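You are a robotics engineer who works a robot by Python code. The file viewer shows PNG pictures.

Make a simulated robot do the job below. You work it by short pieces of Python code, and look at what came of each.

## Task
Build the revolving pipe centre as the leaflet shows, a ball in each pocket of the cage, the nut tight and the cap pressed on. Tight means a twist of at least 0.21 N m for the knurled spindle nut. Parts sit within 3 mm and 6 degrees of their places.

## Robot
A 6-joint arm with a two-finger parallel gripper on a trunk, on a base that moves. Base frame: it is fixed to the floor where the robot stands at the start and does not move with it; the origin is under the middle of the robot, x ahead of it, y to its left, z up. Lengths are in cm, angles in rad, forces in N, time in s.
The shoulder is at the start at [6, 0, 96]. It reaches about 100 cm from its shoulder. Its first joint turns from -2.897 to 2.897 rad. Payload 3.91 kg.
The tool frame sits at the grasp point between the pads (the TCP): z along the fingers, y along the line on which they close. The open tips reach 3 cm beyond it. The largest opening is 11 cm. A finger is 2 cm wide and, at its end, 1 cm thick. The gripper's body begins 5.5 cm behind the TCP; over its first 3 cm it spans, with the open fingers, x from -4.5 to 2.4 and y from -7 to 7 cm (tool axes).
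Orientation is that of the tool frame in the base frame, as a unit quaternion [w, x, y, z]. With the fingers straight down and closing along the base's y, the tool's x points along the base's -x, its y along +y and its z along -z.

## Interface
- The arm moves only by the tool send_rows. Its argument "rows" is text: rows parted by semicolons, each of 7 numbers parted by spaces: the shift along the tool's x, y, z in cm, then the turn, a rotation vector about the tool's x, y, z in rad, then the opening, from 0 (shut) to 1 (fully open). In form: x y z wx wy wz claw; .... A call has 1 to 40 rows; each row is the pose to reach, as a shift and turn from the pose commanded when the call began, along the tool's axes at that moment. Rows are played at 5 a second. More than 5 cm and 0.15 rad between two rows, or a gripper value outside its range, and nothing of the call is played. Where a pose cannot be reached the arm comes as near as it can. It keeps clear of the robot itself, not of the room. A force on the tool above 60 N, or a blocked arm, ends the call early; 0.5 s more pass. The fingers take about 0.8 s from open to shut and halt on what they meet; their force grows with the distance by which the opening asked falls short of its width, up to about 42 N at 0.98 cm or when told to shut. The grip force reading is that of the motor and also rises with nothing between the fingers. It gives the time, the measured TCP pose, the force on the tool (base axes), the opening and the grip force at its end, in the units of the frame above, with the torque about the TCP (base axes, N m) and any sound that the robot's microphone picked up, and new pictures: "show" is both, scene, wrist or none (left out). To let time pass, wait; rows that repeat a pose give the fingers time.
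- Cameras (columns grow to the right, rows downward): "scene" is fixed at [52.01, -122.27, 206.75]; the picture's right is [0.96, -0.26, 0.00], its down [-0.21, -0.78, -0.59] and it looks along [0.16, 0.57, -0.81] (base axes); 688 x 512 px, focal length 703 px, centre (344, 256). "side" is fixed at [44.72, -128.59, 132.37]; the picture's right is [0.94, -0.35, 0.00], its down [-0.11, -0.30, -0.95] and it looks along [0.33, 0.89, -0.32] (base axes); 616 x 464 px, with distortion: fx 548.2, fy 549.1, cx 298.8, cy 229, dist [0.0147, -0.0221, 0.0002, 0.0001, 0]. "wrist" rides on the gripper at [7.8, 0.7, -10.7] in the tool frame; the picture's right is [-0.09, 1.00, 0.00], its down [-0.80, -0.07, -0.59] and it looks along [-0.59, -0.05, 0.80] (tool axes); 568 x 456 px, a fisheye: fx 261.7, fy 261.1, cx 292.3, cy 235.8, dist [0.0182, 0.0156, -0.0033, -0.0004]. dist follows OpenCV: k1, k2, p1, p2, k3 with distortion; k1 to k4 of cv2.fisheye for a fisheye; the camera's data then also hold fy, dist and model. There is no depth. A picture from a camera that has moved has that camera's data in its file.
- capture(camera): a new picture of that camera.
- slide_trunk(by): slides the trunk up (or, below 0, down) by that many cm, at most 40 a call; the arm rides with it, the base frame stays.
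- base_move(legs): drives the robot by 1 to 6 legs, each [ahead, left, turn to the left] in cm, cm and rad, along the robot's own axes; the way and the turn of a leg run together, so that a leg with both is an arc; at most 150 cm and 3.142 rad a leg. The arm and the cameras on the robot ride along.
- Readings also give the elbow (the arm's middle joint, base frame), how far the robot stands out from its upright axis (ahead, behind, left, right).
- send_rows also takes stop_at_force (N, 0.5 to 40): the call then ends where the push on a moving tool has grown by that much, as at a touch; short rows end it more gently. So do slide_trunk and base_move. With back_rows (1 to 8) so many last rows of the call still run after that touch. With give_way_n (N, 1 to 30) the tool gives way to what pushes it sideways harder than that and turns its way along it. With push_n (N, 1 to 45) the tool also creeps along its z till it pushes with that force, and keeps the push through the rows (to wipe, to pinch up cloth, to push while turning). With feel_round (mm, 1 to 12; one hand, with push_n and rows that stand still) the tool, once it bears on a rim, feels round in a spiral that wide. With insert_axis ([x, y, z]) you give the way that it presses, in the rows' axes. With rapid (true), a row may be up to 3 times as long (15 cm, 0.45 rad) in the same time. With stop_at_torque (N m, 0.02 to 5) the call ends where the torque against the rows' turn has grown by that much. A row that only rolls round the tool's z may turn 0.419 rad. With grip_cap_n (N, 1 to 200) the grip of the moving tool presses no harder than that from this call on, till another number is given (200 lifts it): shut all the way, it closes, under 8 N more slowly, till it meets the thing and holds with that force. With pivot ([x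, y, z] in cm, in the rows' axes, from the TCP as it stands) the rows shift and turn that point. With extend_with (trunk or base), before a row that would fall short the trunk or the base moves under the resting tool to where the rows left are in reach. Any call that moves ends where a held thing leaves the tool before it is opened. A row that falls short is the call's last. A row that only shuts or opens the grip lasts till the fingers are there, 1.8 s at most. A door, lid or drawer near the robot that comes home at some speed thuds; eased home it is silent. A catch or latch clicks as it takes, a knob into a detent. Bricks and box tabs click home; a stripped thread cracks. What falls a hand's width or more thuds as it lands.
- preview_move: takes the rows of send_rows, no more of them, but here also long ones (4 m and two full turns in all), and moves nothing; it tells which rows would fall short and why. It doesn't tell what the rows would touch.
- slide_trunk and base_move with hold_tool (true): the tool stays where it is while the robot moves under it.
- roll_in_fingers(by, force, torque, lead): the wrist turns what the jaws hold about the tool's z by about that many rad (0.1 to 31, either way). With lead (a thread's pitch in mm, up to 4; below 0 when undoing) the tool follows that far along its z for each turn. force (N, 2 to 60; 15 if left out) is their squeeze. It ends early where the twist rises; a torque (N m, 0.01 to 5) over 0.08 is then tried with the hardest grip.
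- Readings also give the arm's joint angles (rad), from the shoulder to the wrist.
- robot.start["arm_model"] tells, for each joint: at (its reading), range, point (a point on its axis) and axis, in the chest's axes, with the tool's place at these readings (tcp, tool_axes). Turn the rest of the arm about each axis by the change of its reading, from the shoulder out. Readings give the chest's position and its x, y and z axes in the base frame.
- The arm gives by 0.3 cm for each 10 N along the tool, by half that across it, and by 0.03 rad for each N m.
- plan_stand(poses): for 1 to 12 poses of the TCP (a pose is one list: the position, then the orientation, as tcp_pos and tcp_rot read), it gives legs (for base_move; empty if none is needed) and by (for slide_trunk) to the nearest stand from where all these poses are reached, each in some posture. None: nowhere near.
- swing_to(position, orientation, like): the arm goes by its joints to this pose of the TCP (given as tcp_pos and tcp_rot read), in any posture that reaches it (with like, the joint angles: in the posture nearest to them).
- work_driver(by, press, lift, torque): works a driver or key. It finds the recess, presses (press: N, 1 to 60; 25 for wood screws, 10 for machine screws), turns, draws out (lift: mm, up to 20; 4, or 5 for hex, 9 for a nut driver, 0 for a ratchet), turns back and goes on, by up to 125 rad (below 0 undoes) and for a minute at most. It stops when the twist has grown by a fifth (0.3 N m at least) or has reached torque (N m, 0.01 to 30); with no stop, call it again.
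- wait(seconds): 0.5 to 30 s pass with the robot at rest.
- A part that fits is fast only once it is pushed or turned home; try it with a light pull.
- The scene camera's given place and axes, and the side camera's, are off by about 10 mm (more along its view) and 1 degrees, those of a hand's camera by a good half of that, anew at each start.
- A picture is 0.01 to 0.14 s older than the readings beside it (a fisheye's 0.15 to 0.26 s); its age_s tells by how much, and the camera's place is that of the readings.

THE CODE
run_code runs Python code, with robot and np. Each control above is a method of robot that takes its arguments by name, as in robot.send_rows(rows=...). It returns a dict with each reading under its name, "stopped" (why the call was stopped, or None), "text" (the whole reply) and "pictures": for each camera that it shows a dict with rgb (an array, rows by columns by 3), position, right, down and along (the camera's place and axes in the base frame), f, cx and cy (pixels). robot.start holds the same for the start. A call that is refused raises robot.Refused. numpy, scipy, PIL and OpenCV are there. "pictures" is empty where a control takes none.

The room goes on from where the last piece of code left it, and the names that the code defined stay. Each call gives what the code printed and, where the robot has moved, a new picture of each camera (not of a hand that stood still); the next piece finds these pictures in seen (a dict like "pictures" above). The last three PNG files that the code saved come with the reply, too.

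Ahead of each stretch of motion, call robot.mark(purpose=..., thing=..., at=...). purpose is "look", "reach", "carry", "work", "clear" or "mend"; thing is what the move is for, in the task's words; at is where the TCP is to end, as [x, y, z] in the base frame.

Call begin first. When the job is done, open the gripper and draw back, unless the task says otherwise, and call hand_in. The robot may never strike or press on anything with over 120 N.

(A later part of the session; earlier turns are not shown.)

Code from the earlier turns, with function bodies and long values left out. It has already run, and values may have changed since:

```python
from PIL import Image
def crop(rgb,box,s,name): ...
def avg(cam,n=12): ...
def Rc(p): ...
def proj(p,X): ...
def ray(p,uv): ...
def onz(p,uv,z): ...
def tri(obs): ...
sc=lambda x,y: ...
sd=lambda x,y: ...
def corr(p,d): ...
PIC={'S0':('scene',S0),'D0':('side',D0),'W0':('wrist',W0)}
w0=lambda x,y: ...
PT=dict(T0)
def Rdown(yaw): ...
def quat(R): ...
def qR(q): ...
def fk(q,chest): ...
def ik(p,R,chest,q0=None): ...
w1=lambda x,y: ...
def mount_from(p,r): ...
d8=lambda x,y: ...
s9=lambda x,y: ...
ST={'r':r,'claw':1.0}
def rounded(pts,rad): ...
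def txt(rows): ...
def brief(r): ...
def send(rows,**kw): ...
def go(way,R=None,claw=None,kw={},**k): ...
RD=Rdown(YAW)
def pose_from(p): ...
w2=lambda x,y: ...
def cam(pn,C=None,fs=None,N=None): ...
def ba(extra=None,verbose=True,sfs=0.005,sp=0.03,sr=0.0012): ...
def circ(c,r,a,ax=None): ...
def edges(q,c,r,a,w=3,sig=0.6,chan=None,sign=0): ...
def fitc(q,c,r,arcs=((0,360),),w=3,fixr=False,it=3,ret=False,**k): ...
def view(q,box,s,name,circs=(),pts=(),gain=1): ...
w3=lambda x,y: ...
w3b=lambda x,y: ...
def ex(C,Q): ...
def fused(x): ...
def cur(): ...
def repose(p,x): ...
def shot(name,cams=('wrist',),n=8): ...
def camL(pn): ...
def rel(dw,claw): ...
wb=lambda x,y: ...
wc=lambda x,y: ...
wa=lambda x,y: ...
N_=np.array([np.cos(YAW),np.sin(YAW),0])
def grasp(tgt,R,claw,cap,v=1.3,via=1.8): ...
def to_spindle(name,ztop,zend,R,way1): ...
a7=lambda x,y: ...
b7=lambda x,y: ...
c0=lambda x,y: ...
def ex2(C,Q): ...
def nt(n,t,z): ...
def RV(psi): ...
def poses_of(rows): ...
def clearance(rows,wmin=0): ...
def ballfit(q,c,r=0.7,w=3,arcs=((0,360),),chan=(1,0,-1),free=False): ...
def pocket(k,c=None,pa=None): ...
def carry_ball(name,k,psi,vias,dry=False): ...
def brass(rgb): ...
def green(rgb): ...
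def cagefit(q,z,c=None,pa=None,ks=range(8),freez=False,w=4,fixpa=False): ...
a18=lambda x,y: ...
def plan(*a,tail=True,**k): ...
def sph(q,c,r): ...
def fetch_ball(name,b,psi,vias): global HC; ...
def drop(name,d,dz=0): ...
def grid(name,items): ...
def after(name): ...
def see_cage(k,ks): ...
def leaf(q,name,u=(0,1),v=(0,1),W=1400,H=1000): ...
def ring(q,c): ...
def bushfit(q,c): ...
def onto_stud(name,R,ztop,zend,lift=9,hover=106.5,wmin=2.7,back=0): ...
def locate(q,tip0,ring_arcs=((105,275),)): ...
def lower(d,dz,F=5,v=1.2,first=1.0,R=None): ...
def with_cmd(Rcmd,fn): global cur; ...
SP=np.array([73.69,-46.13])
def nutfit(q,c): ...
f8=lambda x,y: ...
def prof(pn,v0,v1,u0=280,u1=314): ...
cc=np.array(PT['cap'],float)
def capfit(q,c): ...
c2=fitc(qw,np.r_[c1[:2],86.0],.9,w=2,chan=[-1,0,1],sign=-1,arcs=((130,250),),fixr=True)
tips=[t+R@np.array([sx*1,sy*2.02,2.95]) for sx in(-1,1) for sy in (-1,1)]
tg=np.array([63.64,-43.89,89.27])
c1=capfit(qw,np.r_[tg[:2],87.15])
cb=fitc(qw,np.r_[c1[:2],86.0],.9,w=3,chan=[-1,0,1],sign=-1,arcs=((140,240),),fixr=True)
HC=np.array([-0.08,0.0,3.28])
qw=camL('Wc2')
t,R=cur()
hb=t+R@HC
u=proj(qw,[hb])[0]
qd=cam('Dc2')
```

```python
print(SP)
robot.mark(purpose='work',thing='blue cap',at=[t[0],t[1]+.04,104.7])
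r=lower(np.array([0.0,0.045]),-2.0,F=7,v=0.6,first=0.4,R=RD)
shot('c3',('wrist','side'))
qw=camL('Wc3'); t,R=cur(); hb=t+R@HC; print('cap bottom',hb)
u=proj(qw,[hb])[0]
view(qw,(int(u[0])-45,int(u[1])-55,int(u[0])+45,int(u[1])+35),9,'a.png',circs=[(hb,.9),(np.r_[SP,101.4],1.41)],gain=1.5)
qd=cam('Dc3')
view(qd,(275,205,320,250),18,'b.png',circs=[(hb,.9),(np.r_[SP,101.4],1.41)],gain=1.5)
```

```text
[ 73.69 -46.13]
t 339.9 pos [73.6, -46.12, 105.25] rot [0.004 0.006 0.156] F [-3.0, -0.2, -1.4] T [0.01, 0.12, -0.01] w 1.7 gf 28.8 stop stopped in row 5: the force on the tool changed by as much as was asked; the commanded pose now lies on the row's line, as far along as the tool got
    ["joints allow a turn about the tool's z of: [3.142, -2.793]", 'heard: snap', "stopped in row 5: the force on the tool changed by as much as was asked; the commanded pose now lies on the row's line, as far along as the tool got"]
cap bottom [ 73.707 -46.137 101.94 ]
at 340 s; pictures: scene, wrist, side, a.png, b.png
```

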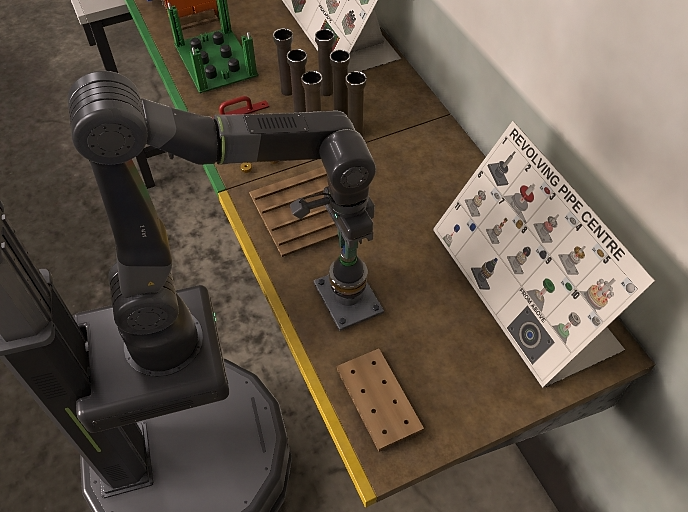

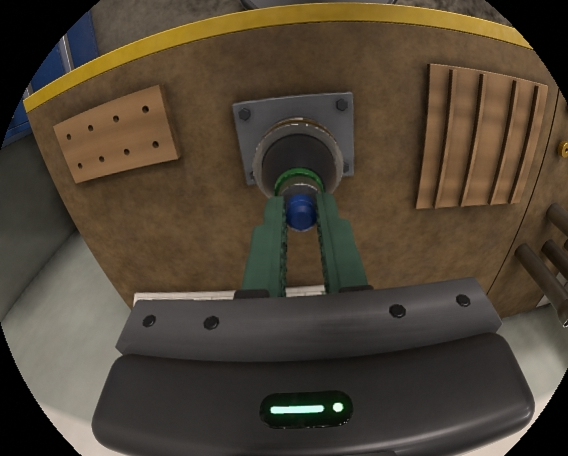

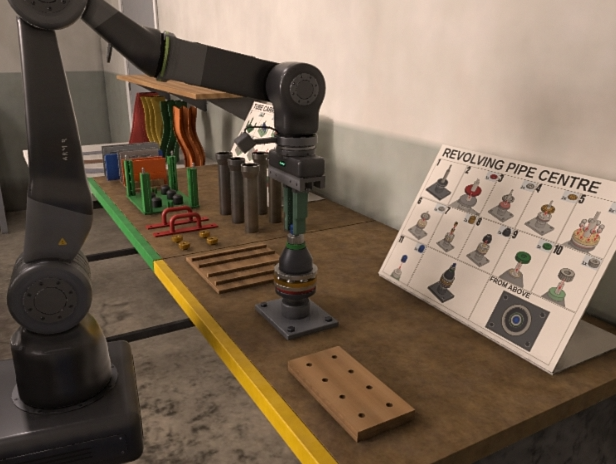

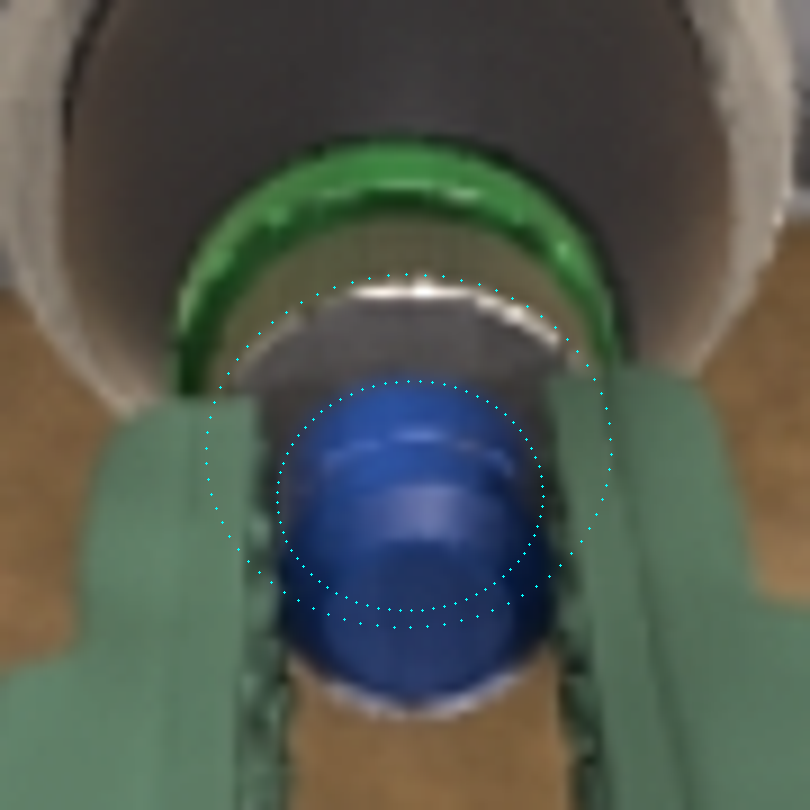

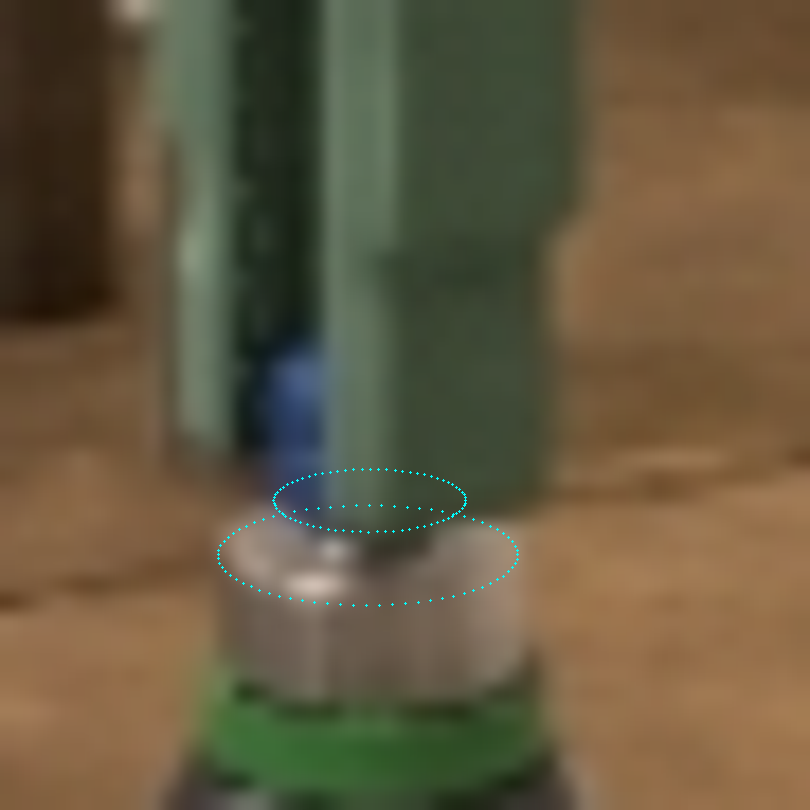

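```python
robot.mark(purpose='work',thing='blue cap',at=[t[0],t[1],104.8])
row=rel([-0.04,0,0],0)
r=send([row]*7,push_n=20)
shot('c4',('wrist','side'))
qw=camL('Wc4'); t,R=cur(); hb=t+R@HC; print('cap bottom',hb)
u=proj(qw,[hb])[0]
view(qw,(int(u[0])-45,int(u[1])-55,int(u[0])+45,int(u[1])+35),9,'a.png',circs=[(hb,.9),(np.r_[SP,101.4],1.41)],gain=1.5)
qd=cam('Dc4')
view(qd,(275,205,320,250),18,'b.png',circs=[(hb,.9),(np.r_[SP,101.4],1.41)],gain=1.5)
```

```text
t 341.8 pos [73.59, -46.24, 104.79] rot [ 0.002 -0.006  0.158] F [-2.0, 1.2, 17.4] T [0.05, 0.01, 0.03] w 1.72 gf 28.9 stop None
    ['mean force: [-1.4, 0.74, 17.21]', "joints allow a turn about the tool's z of: [3.142, -2.793]"]
cap bottom [ 73.771 -46.14  101.47 ]
at 342 s; pictures: scene, wrist, side, a.png, b.png
```

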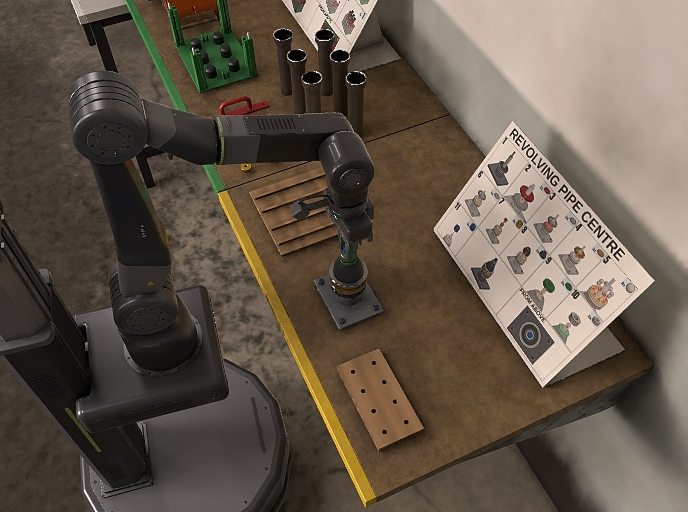

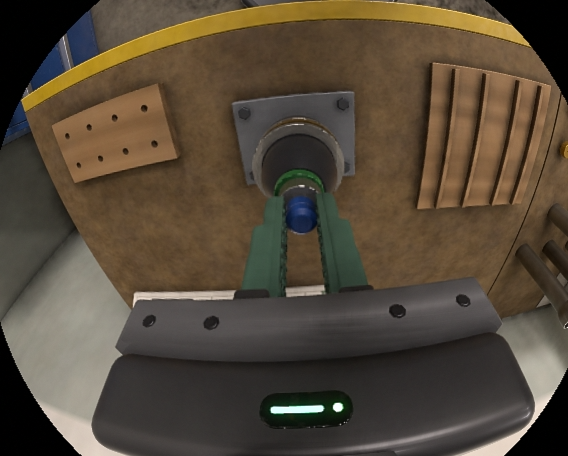

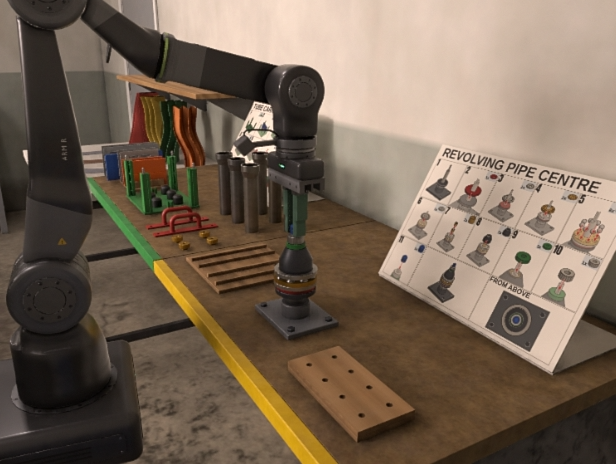

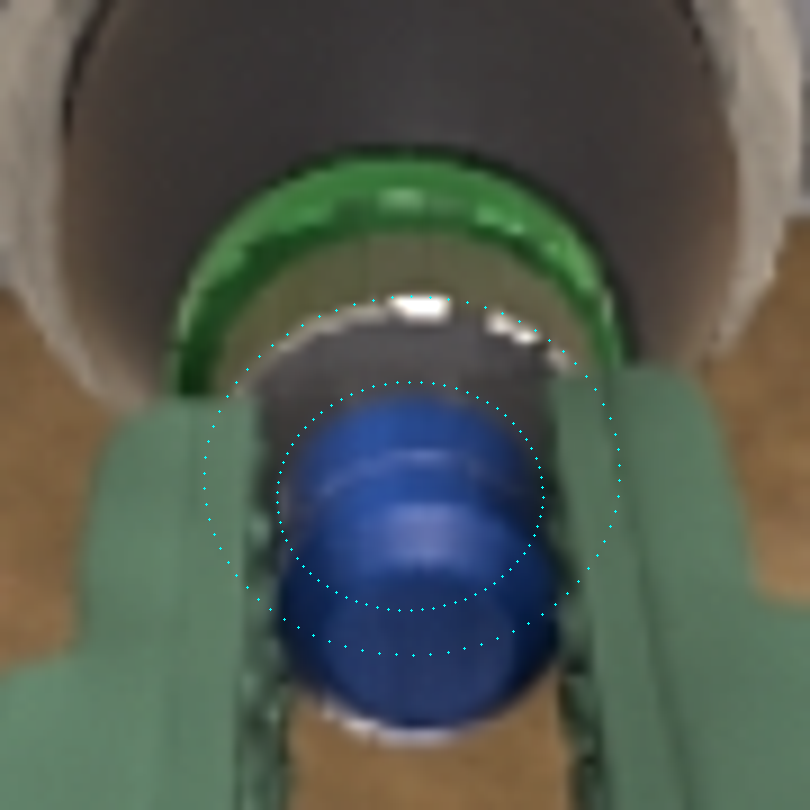

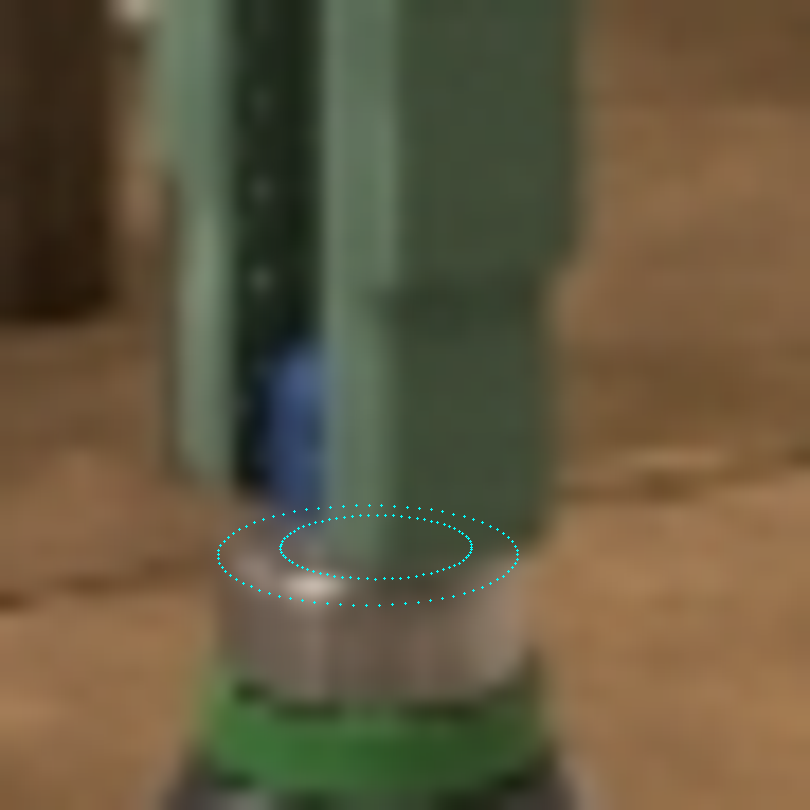

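```python
robot.mark(purpose='work',thing='blue cap',at=[t[0],t[1],105.3])
rows=[rel([0,0,z],0) for z in (0.25,0.48,0.62,0.68,0.68,0.68)]
r=send(rows)
shot('c5',('wrist','side','scene'))
qw=camL('Wc5'); t,R=cur(); hb=t+R@HC; print('cap bottom',hb)
qd=cam('Dc5')
view(qd,(275,205,320,250),18,'b.png',circs=[(hb,.9),(np.r_[SP,101.4],1.41)],gain=1.5)
q1=cam('Wn3'); view(q1,(465,95,568,265),6,'a.png',gain=1.2)
view(qd,(380,235,480,315),10,'c.png',gain=1.2)
```

```text
t 343.1 pos [73.59, -46.24, 104.78] rot [0.002 0.002 0.16 ] F [1.8, -0.2, 0.6] T [-0.02, -0.09, -0.02] w 1.68 gf 28.3 stop None
    ['mean force: [0.71, -0.3, 0.89]', "joints allow a turn about the tool's z of: [3.142, -2.793]"]
cap bottom [ 73.658 -46.144 101.518]
at 343 s; pictures: scene, wrist, side, b.png, a.png, c.png
```

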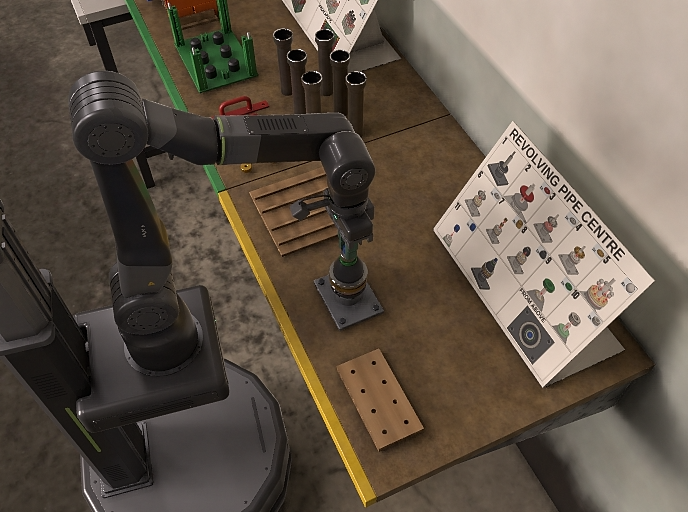

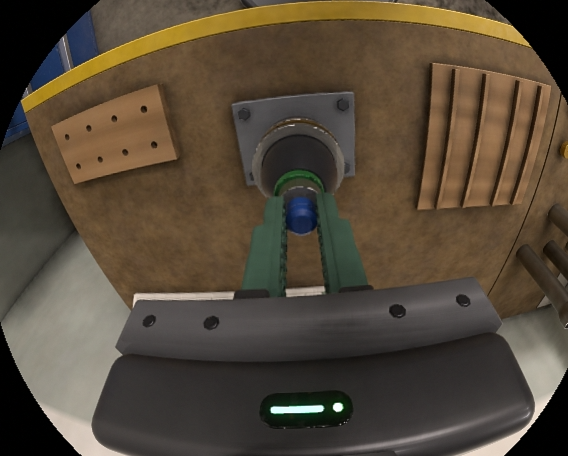

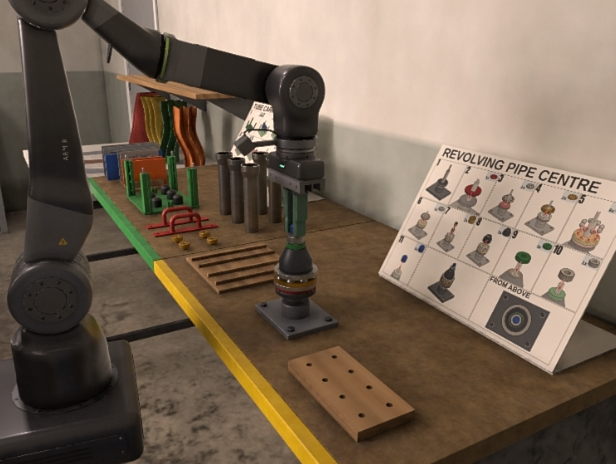

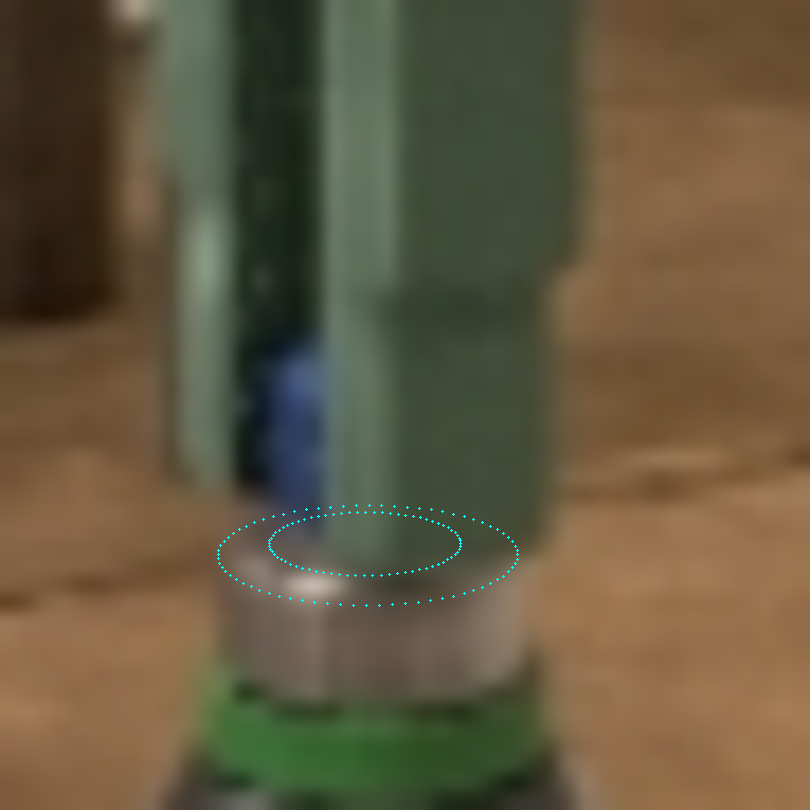

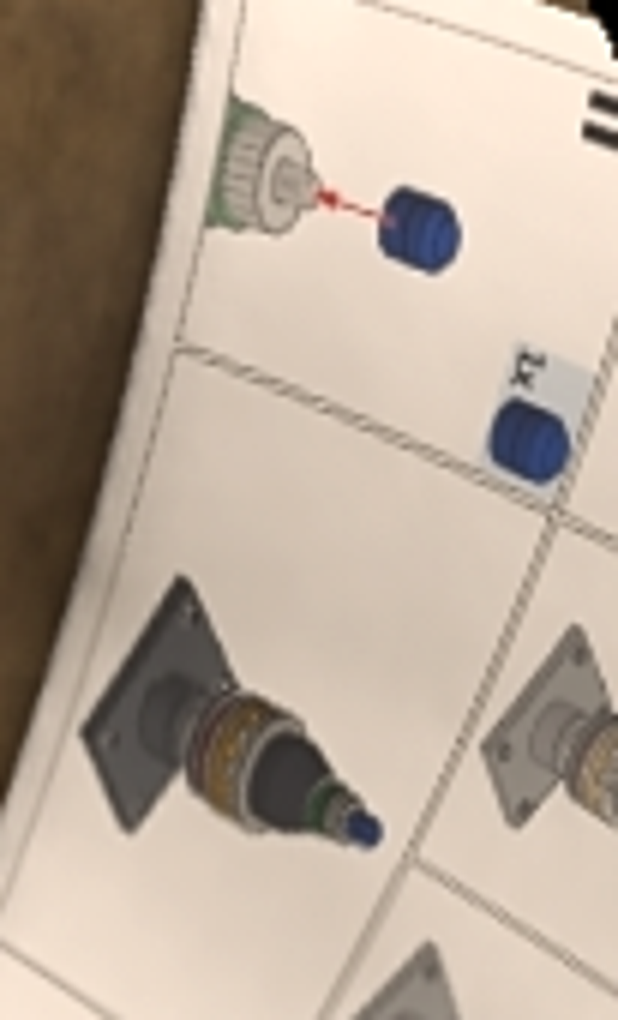

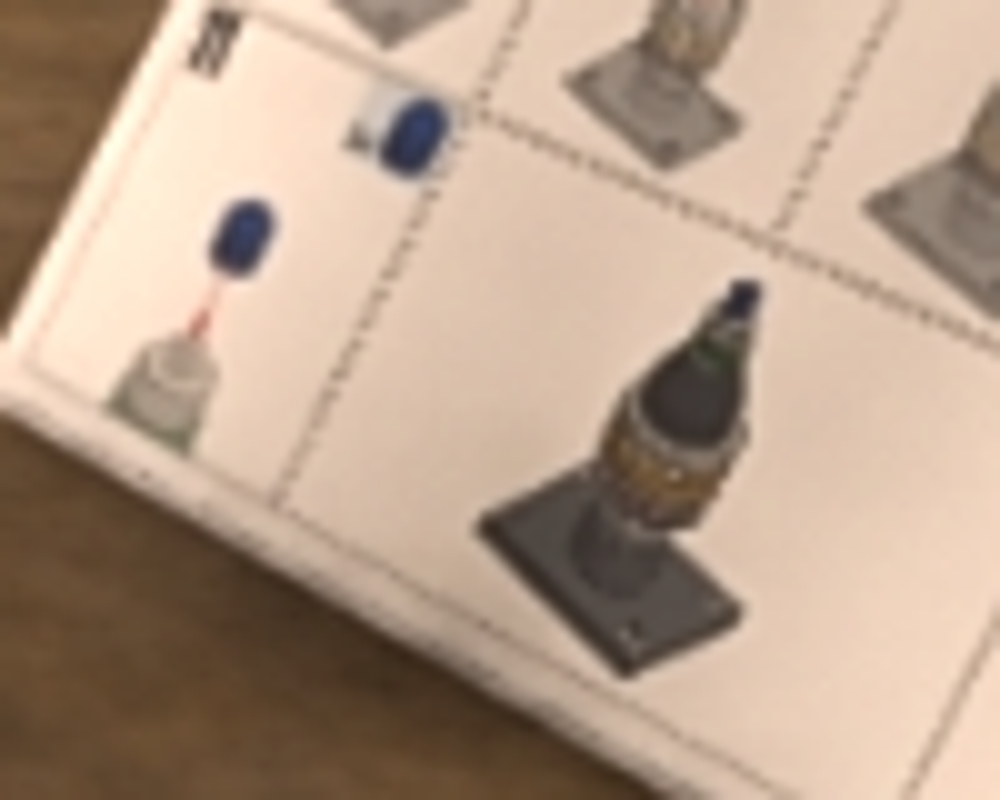

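```python
rows=[rel([0,0,z],0) for z in (0.12,0.21,0.21,0.21)]
r=send(rows)
shot('c6',('wrist','side'))
t,R=cur(); print(t)
qd=cam('Dc6')
view(qd,(275,205,320,250),18,'b.png',circs=[(np.r_[SP,101.92],.9),(np.r_[SP,101.4],1.41)],gain=1.5)
```

```text
t 344.0 pos [73.6, -46.24, 104.79] rot [0.002 0.002 0.16 ] F [0.4, -0.6, -5.1] T [-0.04, -0.01, -0.02] w 1.68 gf 29.0 stop None
    ['mean force: [1.27, -0.71, -4.74]', "joints allow a turn about the tool's z of: [3.142, -2.793]"]
[ 73.573 -46.162 104.801]
at 344 s; pictures: scene, wrist, side, b.png
```

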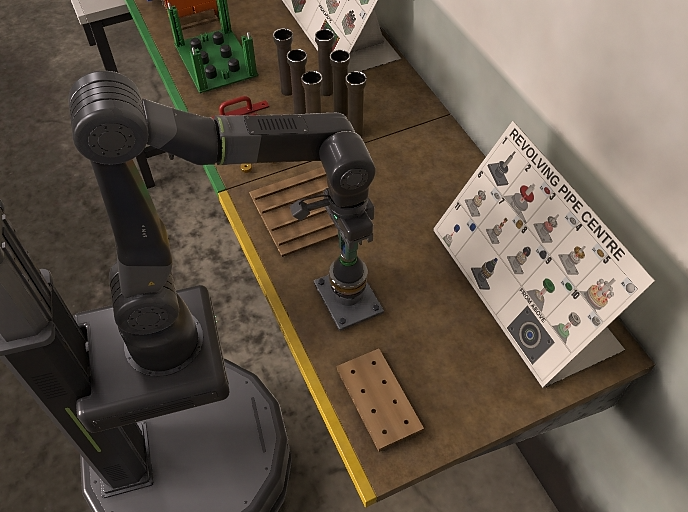

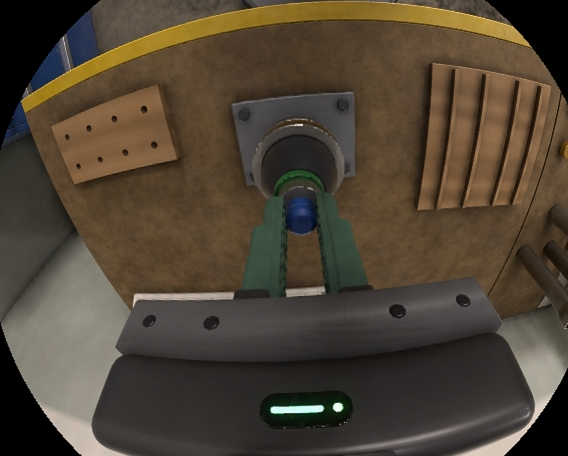

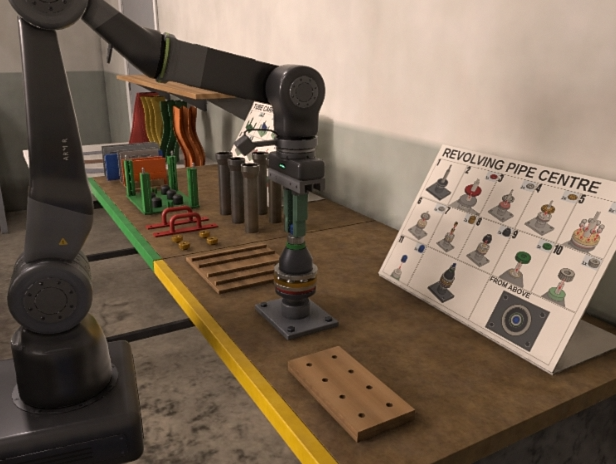

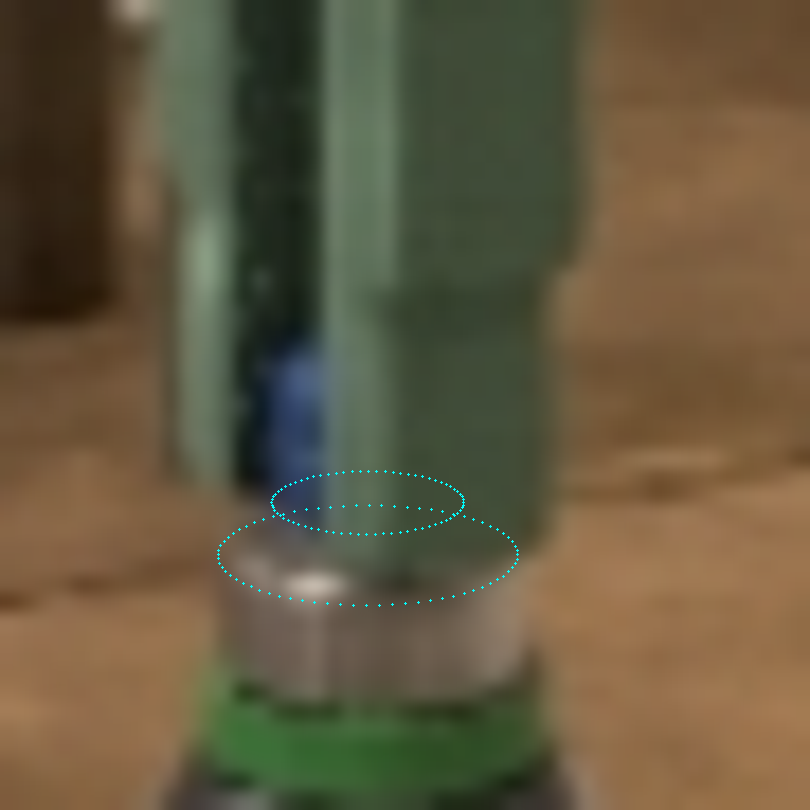

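```python
p_,R_=cur(); end=p_+np.array([0,0,12.])-4*N_
robot.mark(purpose='clear',thing='blue cap',at=list(end))
pre=[rel([0,0,-0.17],0),rel([0,0,-0.17],4.5/11)]
ST['claw']=4.5/11
rows=pre+plan([p_+[0,0,6],end],RD,0.8,acc=.8,rad=4,claw_span=(0.1,.9))
print(len(rows),clearance(rows[2:],4.5))
r=send(rows)
shot('f',('wrist','side','scene'),n=12)
qd=cam('Df'); qs=cam('Sf'); qw=camL('Wf')
view(qd,(245,210,350,345),7,'a.png',gain=1.3)
u=proj(qs,[np.r_[SP,95]])[0]
view(qs,(int(u[0])-45,int(u[1])-50,int(u[0])+45,int(u[1])+55),9,'b.png',gain=1.3)
u=proj(qw,[np.r_[SP,98]])[0]
view(qw,(int(u[0])-55,int(u[1])-65,int(u[0])+55,int(u[1])+45),8,'c.png',gain=1.3)
```

```text
11 (1.73, 'f+', 0)
t 346.9 pos [69.61, -46.61, 116.99] rot [-0.008 -0.002  0.164] F [0.9, -0.2, -0.2] T [0.01, 0.01, 0.03] w 8.78 gf 0.0 stop None
    ["joints allow a turn about the tool's z of: [3.142, -2.793]"]
at 347 s; pictures: scene, wrist, side, a.png, b.png, c.png
```

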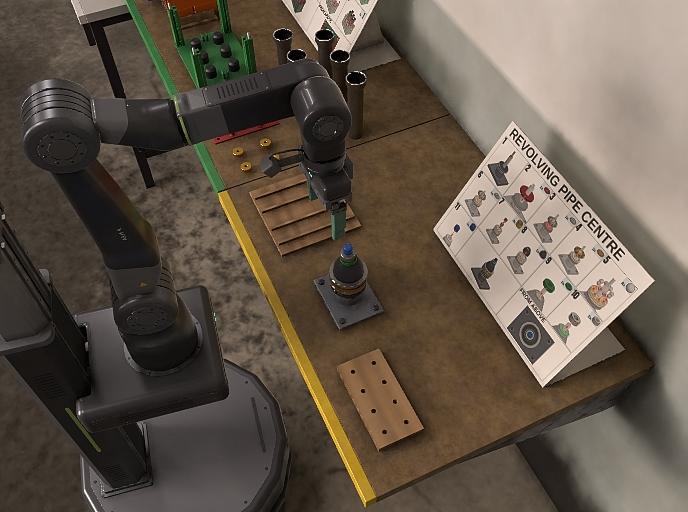

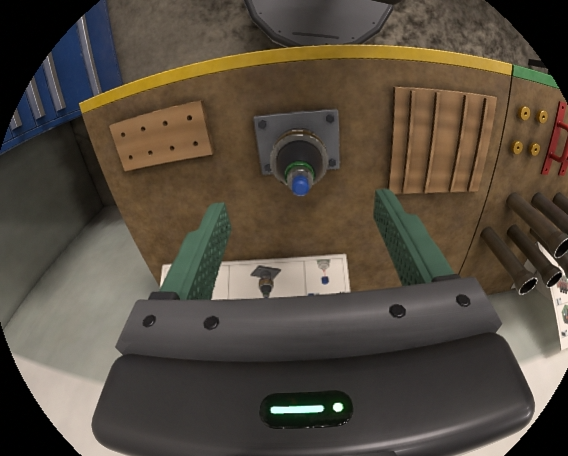

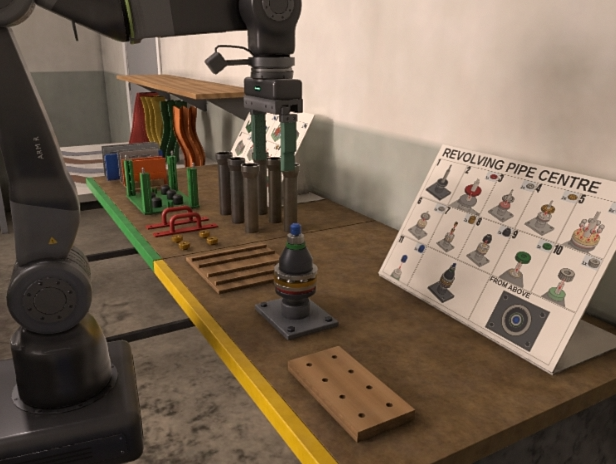

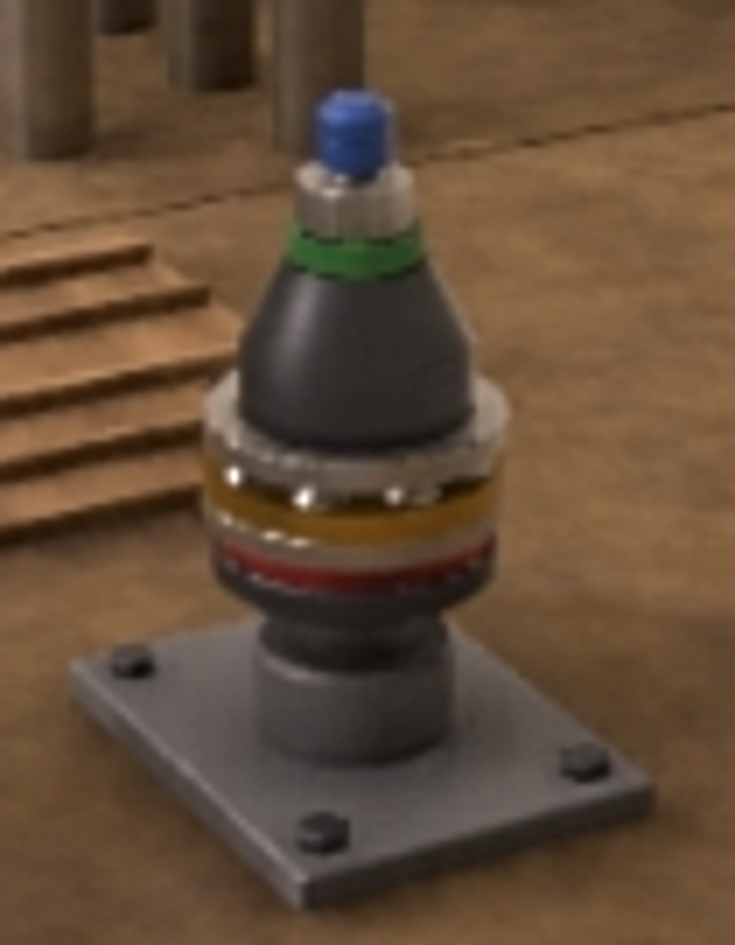

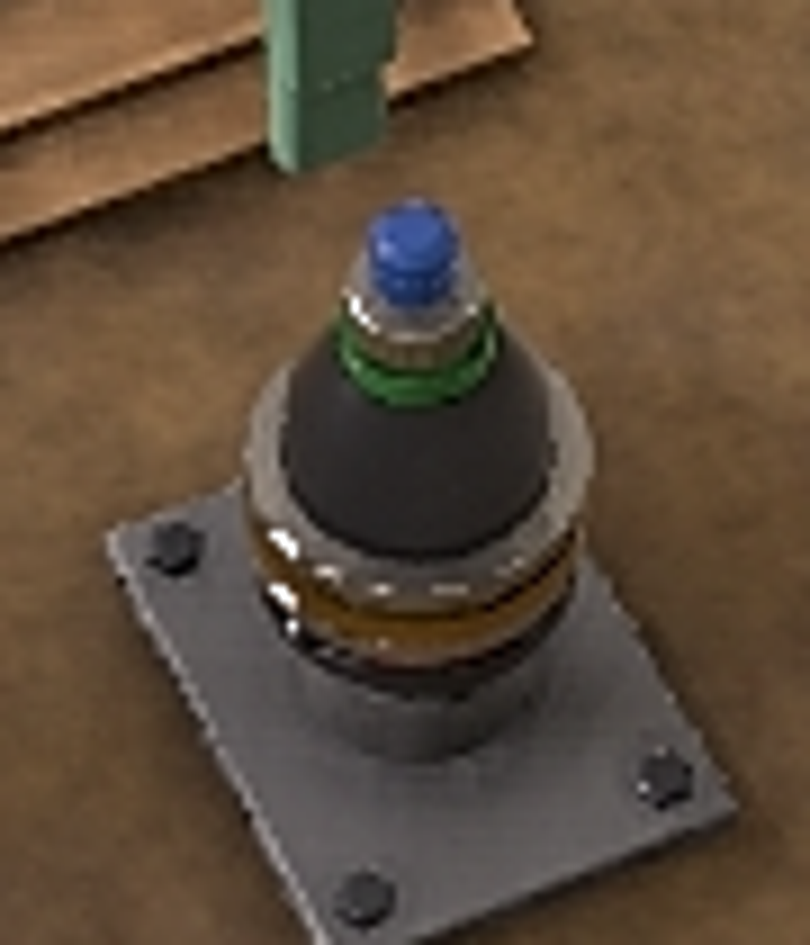

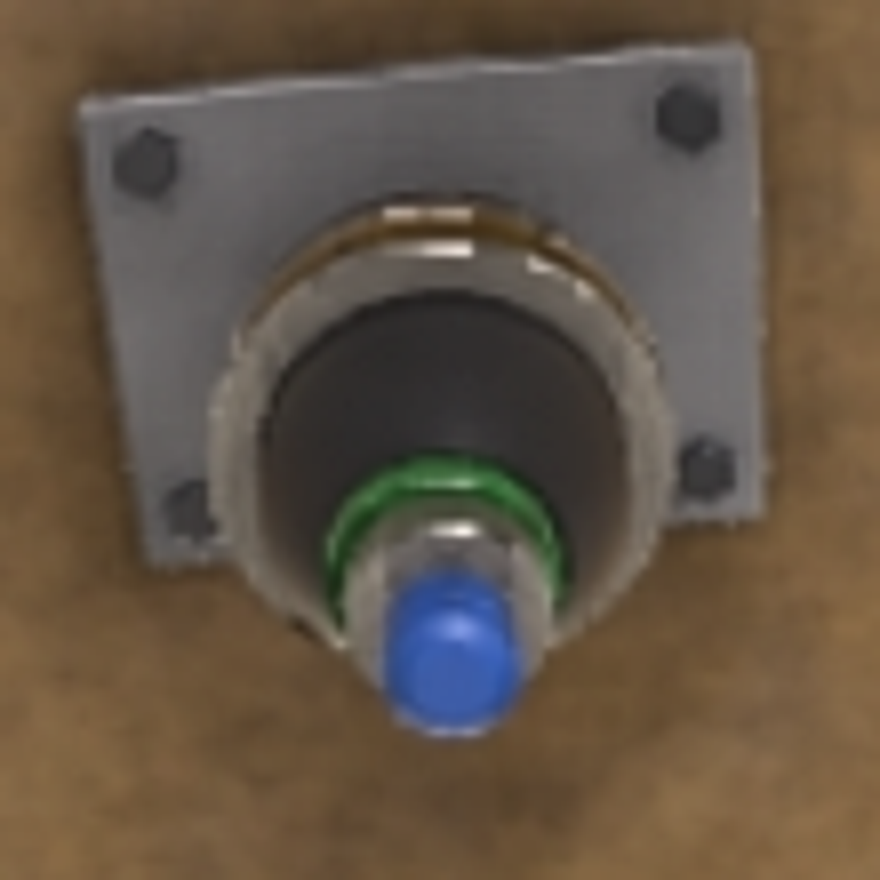

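```python
ims=[]
for pn,box,ang in (('Wn3',(472,183,536,247),118),('Wn1',(458,200,522,264),122)):
    q=cam(pn); im=Image.fromarray(np.clip(q['rgb']*1.25,0,255).astype(np.uint8)).crop(box).resize((640,640),Image.LANCZOS).rotate(ang,Image.BICUBIC,fillcolor=(255,255,255)); ims.append(im)
o=Image.new('RGB',(1280,640)); o.paste(ims[0],(0,0)); o.paste(ims[1],(640,0)); o.save('a.png')
s0=robot.start['pictures']['scene']['rgb']; s1=PIC['Sf'][1]['rgb']
Image.fromarray(np.hstack([np.array(s0).astype(np.uint8),np.clip(s1,0,255).astype(np.uint8)])).save('b.png')
view(qd,(278,215,316,258),20,'c.png',circs=[(np.r_[SP,101.92],.9),(np.r_[SP,103.07],.9),(np.r_[SP,101.43],1.41)],gain=1.4)
```

```text
at 347 s; pictures: a.png, b.png, c.png
```

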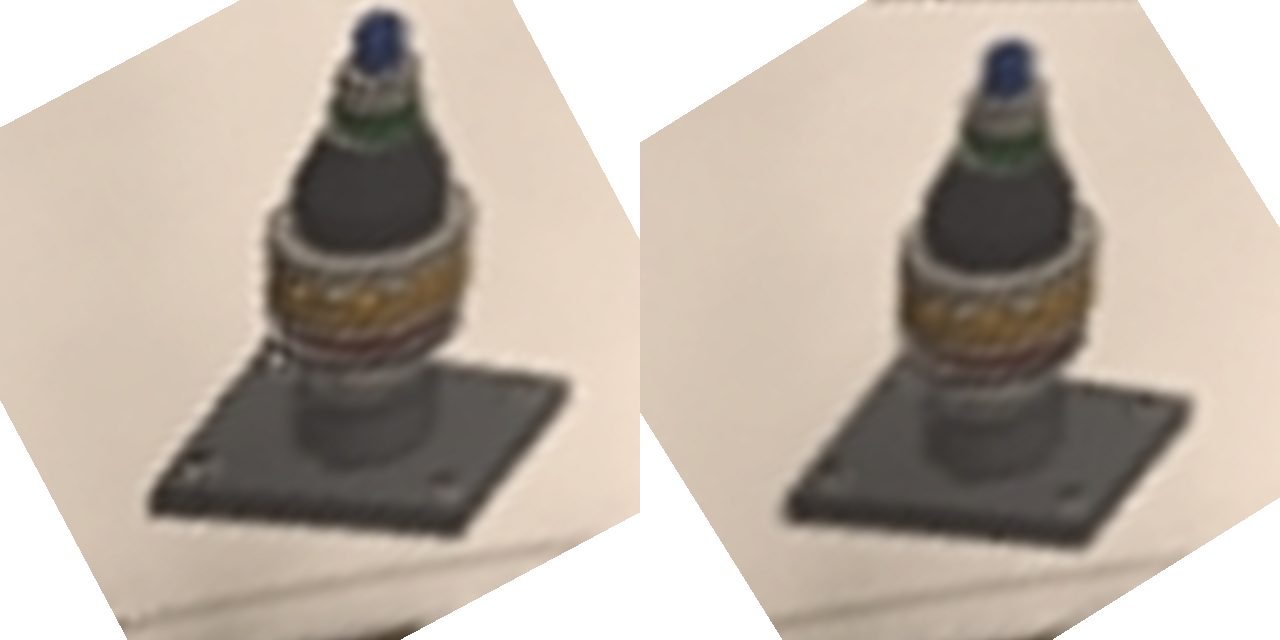

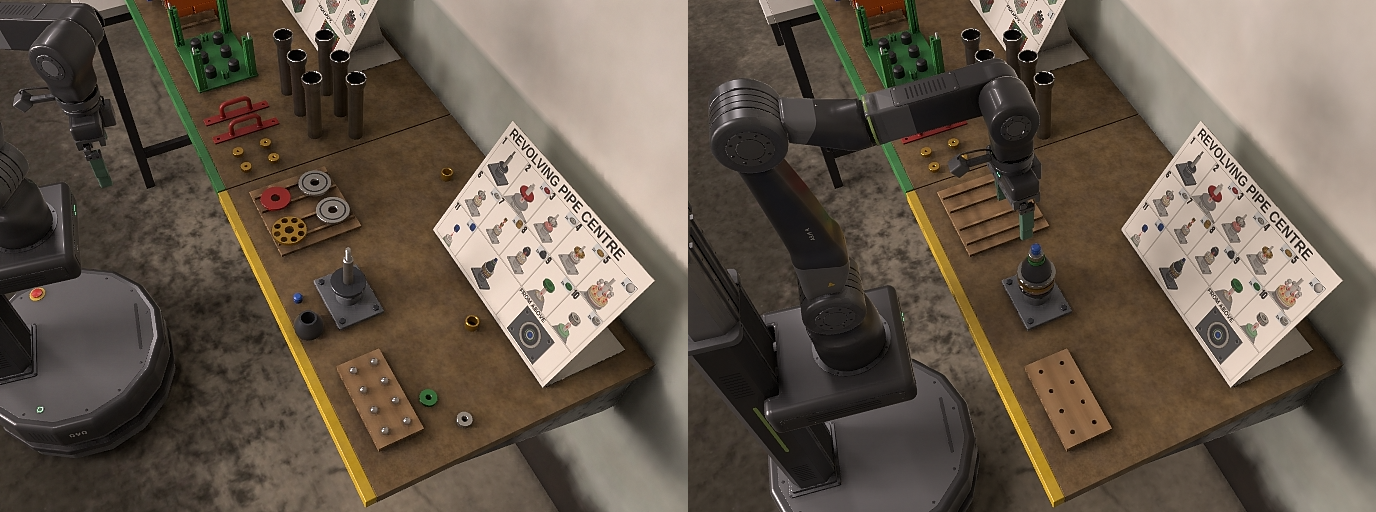

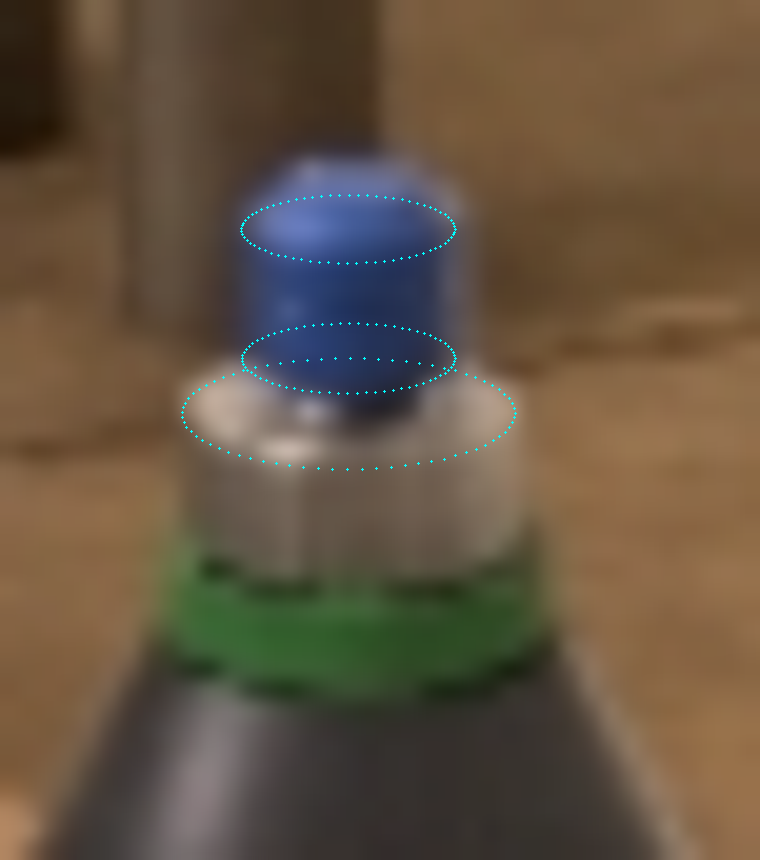

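Request:
hand_in()

```text
Handed in.
```

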